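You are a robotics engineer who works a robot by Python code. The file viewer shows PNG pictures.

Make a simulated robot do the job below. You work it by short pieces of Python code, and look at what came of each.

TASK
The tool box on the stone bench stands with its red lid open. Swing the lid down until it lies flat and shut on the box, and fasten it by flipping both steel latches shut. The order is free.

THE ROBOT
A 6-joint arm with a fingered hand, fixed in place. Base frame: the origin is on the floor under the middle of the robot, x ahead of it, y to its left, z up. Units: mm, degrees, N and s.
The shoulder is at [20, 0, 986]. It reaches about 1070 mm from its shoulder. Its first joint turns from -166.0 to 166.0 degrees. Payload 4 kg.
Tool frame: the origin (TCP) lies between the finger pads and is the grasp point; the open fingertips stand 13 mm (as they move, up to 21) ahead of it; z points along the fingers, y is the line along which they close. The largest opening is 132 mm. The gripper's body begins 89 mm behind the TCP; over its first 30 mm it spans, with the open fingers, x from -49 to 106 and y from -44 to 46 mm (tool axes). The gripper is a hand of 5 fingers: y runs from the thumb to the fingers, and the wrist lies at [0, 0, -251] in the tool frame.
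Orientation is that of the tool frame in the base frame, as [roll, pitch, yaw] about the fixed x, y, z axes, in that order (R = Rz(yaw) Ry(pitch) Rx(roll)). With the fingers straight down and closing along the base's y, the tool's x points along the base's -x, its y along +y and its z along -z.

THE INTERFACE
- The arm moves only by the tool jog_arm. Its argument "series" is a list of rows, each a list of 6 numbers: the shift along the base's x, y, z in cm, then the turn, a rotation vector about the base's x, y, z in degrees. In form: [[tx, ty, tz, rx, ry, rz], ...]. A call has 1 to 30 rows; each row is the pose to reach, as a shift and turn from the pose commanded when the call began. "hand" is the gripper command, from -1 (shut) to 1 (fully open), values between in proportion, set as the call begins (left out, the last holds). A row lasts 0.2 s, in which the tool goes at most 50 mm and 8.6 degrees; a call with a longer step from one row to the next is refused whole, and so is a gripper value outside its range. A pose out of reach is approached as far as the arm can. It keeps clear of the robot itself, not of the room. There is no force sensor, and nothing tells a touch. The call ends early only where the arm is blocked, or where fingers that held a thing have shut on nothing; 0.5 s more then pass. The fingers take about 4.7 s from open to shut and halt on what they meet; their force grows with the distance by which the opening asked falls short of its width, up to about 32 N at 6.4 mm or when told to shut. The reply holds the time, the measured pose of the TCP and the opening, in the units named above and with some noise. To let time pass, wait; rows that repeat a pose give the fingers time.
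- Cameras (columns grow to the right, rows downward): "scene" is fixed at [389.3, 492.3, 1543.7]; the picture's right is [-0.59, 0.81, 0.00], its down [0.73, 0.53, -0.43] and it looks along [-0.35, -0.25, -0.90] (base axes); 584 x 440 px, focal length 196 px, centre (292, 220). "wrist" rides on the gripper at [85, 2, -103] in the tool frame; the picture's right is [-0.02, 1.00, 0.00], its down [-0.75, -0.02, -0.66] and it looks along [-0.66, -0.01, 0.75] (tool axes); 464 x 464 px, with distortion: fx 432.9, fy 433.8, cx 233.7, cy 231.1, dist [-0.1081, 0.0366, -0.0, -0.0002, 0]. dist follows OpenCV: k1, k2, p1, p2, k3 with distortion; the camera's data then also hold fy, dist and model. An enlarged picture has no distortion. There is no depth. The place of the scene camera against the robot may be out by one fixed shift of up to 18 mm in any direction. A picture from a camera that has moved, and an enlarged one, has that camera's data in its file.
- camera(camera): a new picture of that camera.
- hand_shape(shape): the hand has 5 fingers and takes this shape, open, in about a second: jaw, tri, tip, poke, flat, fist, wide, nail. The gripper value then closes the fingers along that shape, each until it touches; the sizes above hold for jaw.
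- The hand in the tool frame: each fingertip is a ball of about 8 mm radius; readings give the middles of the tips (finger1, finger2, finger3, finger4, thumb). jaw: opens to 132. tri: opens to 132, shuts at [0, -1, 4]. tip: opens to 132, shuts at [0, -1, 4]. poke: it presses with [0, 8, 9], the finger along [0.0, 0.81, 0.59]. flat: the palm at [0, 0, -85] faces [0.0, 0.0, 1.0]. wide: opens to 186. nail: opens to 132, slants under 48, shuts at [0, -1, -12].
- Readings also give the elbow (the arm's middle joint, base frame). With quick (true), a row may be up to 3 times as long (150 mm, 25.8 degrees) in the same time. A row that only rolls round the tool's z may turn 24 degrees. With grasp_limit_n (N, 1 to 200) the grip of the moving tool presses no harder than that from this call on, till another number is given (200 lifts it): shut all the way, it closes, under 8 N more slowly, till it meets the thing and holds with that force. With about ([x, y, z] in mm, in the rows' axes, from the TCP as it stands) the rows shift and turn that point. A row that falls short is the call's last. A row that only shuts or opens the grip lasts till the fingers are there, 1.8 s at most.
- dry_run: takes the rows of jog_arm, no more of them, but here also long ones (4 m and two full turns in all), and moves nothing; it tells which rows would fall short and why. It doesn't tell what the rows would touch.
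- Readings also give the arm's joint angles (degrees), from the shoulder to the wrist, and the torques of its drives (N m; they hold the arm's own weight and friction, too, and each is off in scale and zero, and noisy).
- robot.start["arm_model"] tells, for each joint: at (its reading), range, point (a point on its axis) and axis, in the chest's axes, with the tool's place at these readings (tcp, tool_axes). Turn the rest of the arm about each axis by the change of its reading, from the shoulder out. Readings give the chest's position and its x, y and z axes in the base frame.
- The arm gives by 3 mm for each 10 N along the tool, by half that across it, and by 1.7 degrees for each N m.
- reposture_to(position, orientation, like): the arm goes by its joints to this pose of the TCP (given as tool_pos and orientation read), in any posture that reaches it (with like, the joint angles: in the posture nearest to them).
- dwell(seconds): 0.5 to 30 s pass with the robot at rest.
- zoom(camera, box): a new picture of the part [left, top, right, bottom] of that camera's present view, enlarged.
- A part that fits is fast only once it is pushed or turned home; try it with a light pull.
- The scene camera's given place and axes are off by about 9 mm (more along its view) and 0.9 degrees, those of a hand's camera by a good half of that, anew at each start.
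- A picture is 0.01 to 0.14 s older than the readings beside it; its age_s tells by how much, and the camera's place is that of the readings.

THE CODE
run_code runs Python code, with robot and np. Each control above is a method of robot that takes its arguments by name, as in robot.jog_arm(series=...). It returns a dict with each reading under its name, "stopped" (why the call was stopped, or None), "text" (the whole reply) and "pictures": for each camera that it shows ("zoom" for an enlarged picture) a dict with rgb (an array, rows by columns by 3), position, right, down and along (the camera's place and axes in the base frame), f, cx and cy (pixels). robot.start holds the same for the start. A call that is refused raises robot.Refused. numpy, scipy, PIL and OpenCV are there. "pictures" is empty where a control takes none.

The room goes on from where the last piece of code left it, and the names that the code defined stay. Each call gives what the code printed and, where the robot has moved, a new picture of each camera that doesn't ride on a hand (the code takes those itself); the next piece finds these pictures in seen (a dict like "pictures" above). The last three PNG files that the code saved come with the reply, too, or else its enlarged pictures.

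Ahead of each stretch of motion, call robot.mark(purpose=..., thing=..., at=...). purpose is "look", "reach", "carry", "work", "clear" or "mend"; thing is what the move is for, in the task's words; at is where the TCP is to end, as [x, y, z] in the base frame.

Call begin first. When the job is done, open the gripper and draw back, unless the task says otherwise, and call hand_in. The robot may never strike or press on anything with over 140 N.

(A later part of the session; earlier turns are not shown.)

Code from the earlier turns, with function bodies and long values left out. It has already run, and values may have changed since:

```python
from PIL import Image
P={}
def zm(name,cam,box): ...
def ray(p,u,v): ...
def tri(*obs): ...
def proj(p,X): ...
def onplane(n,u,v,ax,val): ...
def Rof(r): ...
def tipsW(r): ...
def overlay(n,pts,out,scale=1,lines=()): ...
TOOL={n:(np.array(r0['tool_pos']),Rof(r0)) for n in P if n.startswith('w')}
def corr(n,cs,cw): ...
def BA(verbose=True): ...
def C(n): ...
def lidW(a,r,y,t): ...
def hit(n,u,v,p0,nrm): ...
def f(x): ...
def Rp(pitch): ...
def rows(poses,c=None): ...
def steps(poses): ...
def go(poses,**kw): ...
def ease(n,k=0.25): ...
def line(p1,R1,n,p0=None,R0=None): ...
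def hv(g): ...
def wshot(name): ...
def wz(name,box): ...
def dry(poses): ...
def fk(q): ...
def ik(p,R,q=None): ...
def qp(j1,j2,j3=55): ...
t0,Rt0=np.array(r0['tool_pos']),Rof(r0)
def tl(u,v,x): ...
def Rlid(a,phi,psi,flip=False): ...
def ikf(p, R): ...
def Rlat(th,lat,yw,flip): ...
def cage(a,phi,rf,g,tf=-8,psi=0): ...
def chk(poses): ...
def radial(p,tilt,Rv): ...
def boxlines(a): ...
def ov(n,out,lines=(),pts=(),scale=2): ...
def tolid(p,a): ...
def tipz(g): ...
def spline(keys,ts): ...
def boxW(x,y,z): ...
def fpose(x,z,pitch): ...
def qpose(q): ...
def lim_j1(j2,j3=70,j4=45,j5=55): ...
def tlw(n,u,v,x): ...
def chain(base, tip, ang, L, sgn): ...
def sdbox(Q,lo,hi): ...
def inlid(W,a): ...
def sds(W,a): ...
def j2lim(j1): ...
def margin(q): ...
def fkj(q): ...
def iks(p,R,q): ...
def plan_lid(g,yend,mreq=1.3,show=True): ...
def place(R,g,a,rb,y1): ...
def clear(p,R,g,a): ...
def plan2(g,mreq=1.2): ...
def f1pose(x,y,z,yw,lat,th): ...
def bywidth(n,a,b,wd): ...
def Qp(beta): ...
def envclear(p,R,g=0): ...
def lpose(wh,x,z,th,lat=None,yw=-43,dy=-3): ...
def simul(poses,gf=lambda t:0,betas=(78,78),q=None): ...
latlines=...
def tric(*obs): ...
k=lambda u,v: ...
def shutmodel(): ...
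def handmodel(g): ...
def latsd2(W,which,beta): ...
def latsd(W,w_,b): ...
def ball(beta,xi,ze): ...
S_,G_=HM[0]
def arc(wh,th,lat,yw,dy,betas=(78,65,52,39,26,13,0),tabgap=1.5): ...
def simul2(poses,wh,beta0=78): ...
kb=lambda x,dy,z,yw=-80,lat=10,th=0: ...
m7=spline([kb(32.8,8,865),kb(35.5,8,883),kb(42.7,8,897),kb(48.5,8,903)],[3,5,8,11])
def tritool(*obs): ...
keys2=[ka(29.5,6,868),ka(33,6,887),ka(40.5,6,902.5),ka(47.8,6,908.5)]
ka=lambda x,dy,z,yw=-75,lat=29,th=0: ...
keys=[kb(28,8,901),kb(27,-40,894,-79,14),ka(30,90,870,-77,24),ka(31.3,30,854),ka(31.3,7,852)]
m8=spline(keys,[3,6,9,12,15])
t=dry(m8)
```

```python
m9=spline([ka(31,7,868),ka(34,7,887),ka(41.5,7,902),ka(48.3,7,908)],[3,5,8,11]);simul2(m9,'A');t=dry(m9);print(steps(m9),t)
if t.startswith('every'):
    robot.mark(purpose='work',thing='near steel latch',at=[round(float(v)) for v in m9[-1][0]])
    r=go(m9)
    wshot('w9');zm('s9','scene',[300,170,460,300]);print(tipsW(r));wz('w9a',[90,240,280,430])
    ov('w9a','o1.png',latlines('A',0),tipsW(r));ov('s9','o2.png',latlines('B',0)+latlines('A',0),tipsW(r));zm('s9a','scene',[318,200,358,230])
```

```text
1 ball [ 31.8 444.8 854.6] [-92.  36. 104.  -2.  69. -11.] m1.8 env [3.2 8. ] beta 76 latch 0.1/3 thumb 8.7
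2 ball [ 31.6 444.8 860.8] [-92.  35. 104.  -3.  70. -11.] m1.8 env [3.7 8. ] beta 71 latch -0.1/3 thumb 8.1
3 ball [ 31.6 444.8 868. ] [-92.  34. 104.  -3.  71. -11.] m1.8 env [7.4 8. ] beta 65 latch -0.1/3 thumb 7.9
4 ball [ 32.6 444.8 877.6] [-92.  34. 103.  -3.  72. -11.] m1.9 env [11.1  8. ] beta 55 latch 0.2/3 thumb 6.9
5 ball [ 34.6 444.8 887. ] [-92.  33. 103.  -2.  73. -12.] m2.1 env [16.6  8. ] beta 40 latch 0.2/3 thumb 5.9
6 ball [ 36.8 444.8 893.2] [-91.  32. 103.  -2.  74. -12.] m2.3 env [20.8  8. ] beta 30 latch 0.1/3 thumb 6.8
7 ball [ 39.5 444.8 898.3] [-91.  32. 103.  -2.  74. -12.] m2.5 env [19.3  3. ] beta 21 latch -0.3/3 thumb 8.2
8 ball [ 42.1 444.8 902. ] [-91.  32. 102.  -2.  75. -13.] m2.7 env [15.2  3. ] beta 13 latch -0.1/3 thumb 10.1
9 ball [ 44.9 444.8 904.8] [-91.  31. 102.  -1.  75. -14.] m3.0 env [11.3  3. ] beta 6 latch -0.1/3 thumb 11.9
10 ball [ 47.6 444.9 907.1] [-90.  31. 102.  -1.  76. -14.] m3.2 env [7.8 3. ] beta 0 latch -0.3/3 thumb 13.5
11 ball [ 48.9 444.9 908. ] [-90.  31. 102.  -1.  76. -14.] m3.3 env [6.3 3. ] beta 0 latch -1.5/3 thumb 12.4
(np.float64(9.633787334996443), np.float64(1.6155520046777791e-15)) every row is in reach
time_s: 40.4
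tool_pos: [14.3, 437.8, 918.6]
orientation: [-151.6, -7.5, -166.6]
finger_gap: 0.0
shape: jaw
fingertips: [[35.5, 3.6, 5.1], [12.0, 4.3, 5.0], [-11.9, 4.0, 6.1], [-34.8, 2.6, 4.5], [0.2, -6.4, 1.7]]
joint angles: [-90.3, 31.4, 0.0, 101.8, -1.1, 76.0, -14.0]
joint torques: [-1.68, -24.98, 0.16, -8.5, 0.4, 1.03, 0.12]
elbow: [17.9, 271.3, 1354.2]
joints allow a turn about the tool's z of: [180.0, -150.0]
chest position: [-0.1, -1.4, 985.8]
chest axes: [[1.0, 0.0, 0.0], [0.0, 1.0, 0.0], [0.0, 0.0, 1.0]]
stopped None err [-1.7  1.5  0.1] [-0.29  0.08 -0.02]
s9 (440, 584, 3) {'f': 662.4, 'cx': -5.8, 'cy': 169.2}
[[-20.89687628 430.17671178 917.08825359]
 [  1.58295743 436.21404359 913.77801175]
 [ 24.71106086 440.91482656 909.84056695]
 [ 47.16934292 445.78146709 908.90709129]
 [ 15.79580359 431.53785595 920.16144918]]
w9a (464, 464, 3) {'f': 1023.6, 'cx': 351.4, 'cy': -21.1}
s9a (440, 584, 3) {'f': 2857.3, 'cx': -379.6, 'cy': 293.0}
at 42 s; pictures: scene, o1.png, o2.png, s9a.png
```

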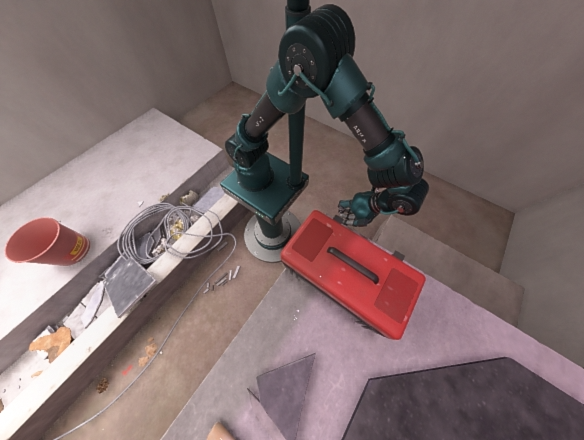

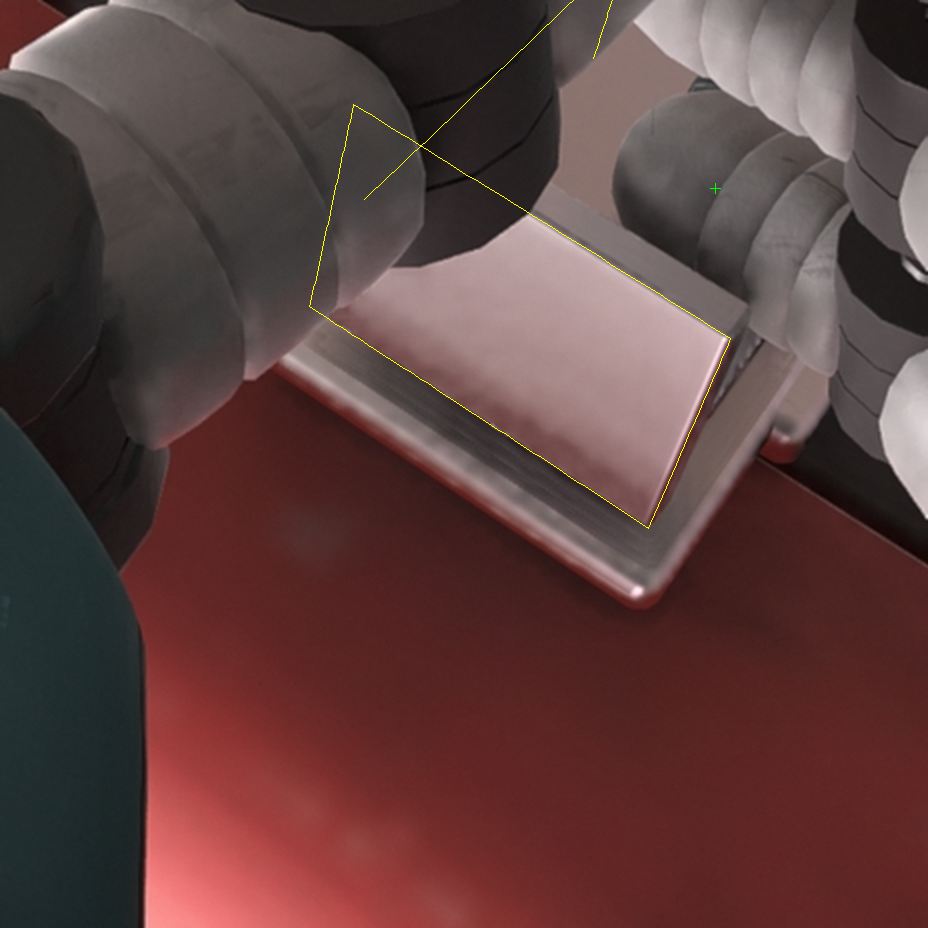

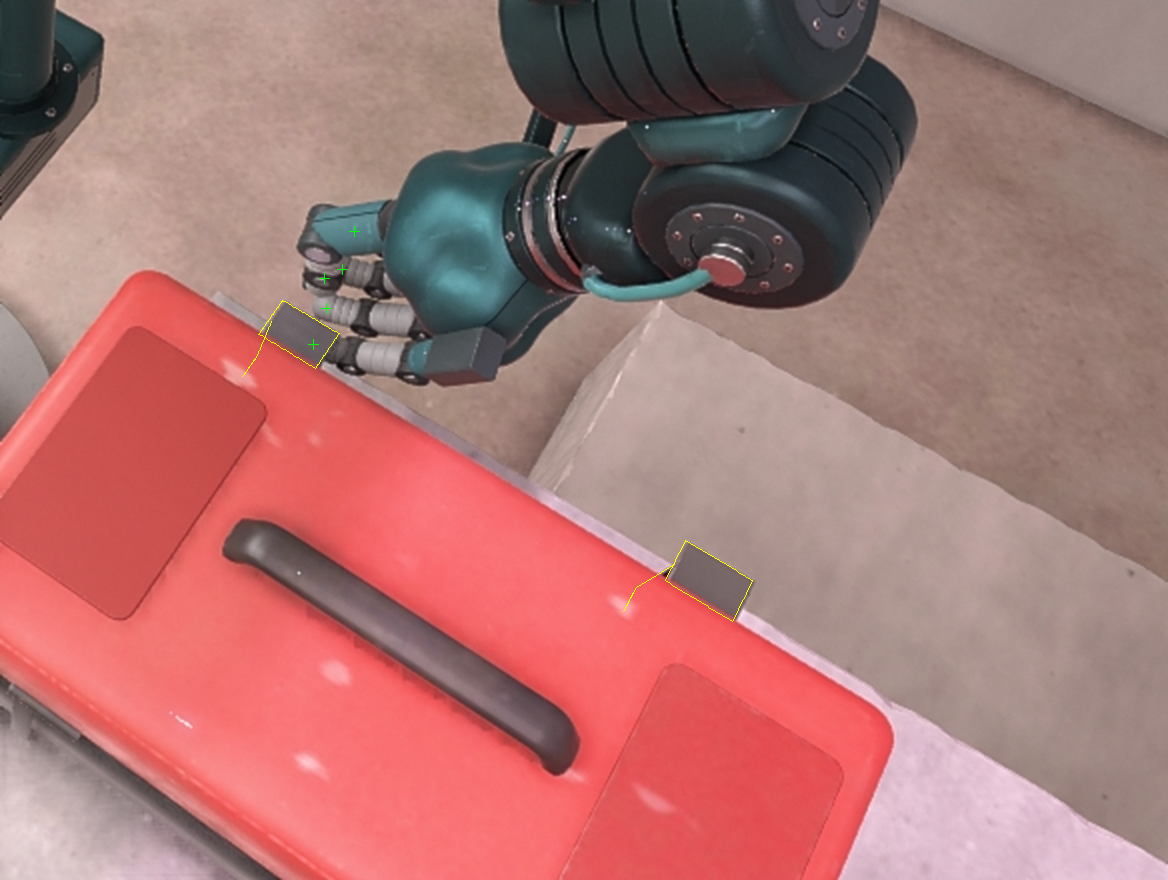

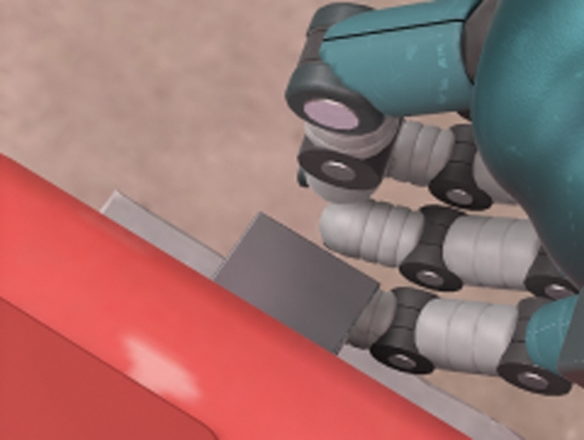

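```python
print('A tab',tric(('w9a',728/2,340/2),('s9a',379,284)))
keys=[ka(29,22,907),(np.array([-4,500,950.]),Rlat(0,22,-77,True)),(np.array([5,640,1085.]),Rlat(0,0,-85,True))]
m10=spline(keys,[3,7,16]);simul(m10,lambda t:np.clip(28*t,0,132),betas=(0,0));t=dry(m10);print(steps(m10),t)
if t.startswith('every'):
    robot.mark(purpose='clear',thing='tool box',at=[5,640,1085])
    r=go(m10,hand=1)
    wshot('w10');zm('s10','scene',[270,185,440,350])
```

```text
A tab (array([ 42.8, 455.1, 925.5]), [0.5, 0.5])
1 [ 11. 439. 918.] [-90.7  31.5 101.6  -1.4  75.9 -13.3] m2.9  g  0  10.7/3 lat   3.4 | g 20  17.5/3 lat   7.9
2 [  2. 444. 918.] [-91.4  32.1 100.4  -2.9  76.4 -11.2] m2.2  g  3  21.5/3 lat  12.1 | g 25  28.3/3 lat  20.4
3 [ -3. 451. 917.] [-91.8  32.9  99.   -3.8  77.  -10. ] m1.8  g  8  29.2/3 lat  19.4 | g 31  34.8/8 lat  28.9
4 [ -4. 460. 921.] [-91.8  33.2  97.5  -3.9  77.5  -9.7] m1.8  g 14  34.2/3 lat  25.4 | g 36  38.8/8 lat  29.2
5 [ -4. 472. 929.] [-91.8  32.9  95.8  -3.7  77.7  -9.3] m1.8  g 20  42.1/3 lat  32.2 | g 42  44.8/3 lat  30.8
6 [ -4. 486. 939.] [-91.8  32.5  93.9  -3.5  77.8  -8.9] m1.8  g 25  42.5/3 lat  36.4 | g 48  45.1/3 lat  35.1
7 [ -4. 500. 950.] [-91.8  32.1  91.9  -3.3  77.9  -8.4] m1.8  g 31  42.8/3 lat  45.0 | g 53  45.3/3 lat  42.5
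8 [ -4. 515. 963.] [-91.8  31.9  89.5  -3.3  78.3  -7.7] m1.8  g 36  42.6/3 lat  57.7 | g 59  44.9/3 lat  54.3
9 [ -3. 534. 979.] [-91.6  31.6  86.4  -3.2  78.8  -6.8] m2.0  g 42  42.5/3 lat  71.8 | g 64  44.2/3 lat  66.9
10 [ -2. 554. 999.] [-91.5  31.5  82.8  -3.1  79.3  -5.9] m2.1  g 48  48.5/3 lat  73.8 | g 70  48.9/3 lat  65.4
11 [  -0.  575. 1019.] [-91.4  31.5  79.   -2.9  79.9  -5. ] m2.2  g 53  61.1/3 lat  79.5 | g 76  61.0/3 lat  74.6
12 [   1.  595. 1039.] [-91.3  31.6  75.   -2.5  80.5  -4.3] m2.3  g 59  76.6/3 lat  95.3 | g 81  76.3/3 lat  93.7
13 [   3.  613. 1057.] [-91.3  32.   71.3  -1.8  81.1  -3.9] m2.3  g 64  92.9/3 lat 114.5 | g 87  92.7/3 lat 113.8
14 [   4.  627. 1071.] [-91.3  32.4  68.1  -1.   81.6  -3.8] m2.3  g 70 107.1/3 lat 130.8 | g 92 107.2/3 lat 130.6
15 [   5.  637. 1081.] [-91.3  32.7  65.9  -0.3  81.9  -3.9] m2.3  g 76 117.1/3 lat 142.1 | g 98 117.4/3 lat 142.9
16 [   5.  640. 1085.] [-91.3  32.9  65.1  -0.   82.   -4. ] m2.3  g 81 120.9/3 lat 146.6 | g104 121.2/3 lat 148.0
(np.float64(29.061510233414587), np.float64(3.48475564503181)) every row is in reach
time_s: 47.4
tool_pos: [4.7, 640.5, 1083.1]
orientation: [-179.7, -0.1, -174.7]
finger_gap: 131.8
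shape: jaw
fingertips: [[35.3, 73.3, 6.8], [12.2, 73.9, 5.7], [-12.1, 73.9, 6.1], [-34.7, 73.7, 4.9], [0.4, -75.8, 2.5]]
joint angles: [-91.3, 33.3, 0.0, 64.6, -0.4, 82.4, -3.6]
joint torques: [-1.5, -28.73, -0.32, -11.18, 0.45, 0.32, 0.06]
elbow: [12.6, 283.6, 1347.4]
joints allow a turn about the tool's z of: [170.0, -170.0]
chest position: [-0.1, -1.4, 985.8]
chest axes: [[1.0, 0.0, 0.0], [0.0, 1.0, 0.0], [0.0, 0.0, 1.0]]
stopped None err [-0.3  0.5 -1.9] [-0.31  0.07  0.  ]
s10 (440, 584, 3) {'f': 521.9, 'cx': 124.0, 'cy': 93.3}
at 47 s; pictures: scene, w10.png, s10.png
```

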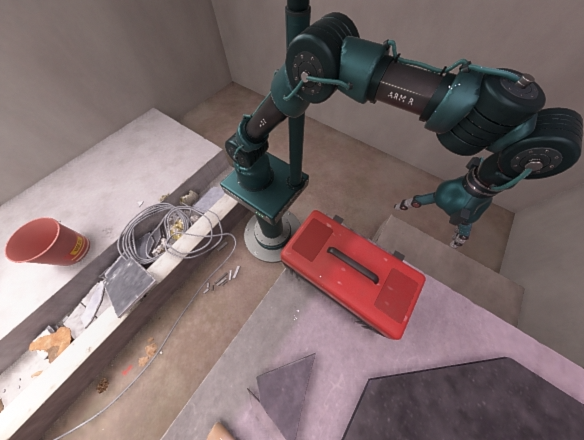

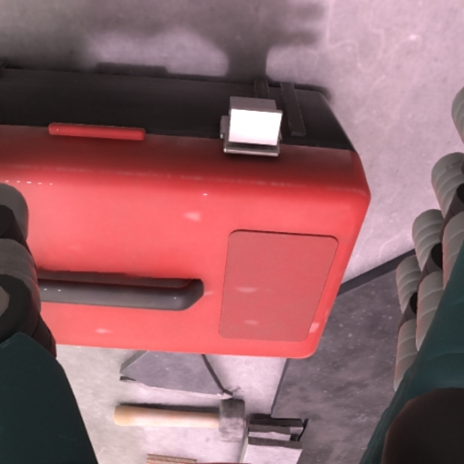

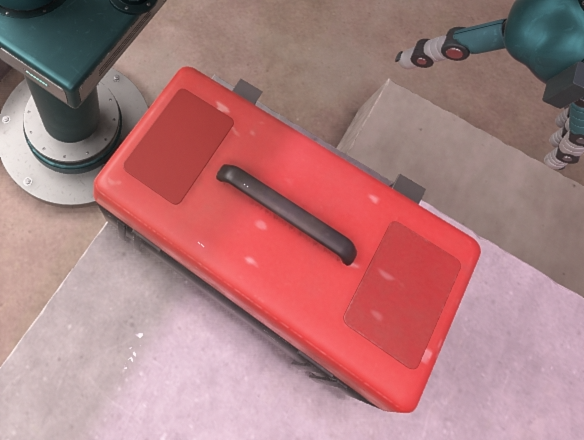

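```python
zm('s10a','scene',[318,200,358,230]);zm('s10b','scene',[380,236,420,266]);wz('w10a',[200,75,305,180])
Image.fromarray(np.vstack([np.hstack([P['s9a']['rgb'],P['s10a']['rgb']]),np.hstack([P['s7a']['rgb'],P['s10b']['rgb']])])).save('o1.png')
```

```text
s10a (440, 584, 3) {'f': 2857.3, 'cx': -379.6, 'cy': 293.0}
s10b (440, 584, 3) {'f': 2857.3, 'cx': -1284.8, 'cy': -232.6}
w10a (464, 464, 3) {'f': 1873.0, 'cx': 149.0, 'cy': 685.0}
at 47 s; pictures: s10b.png, w10a.png, o1.png
```

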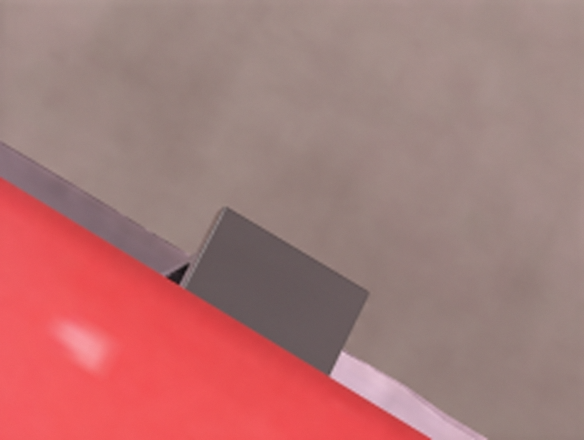

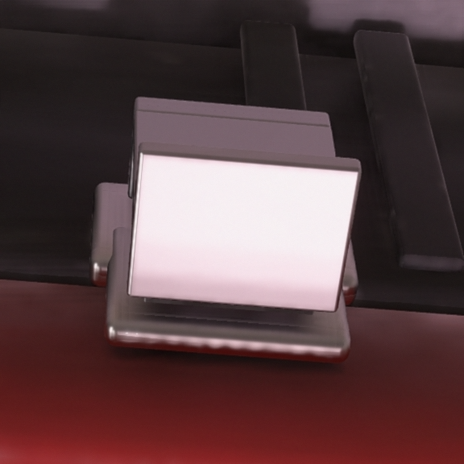

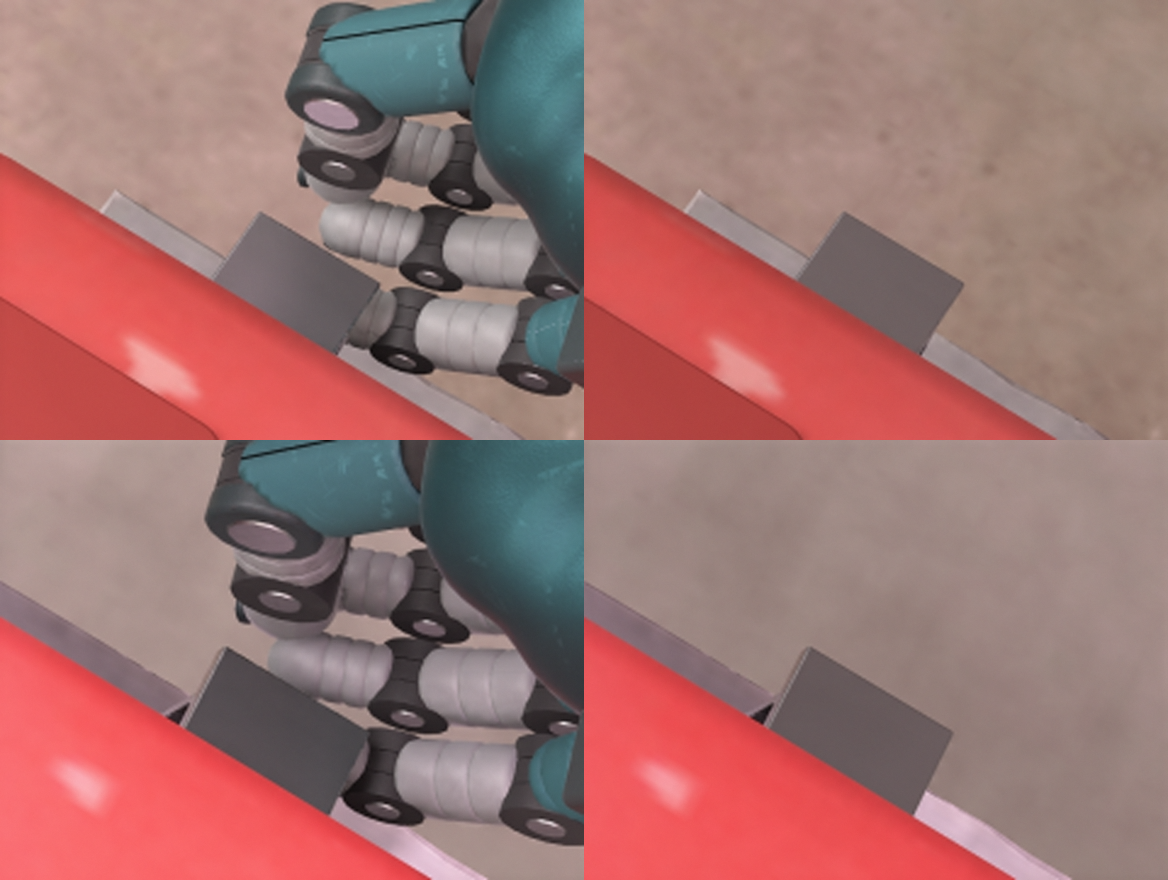

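Request:
hand_in()

```text
Handed in.
```

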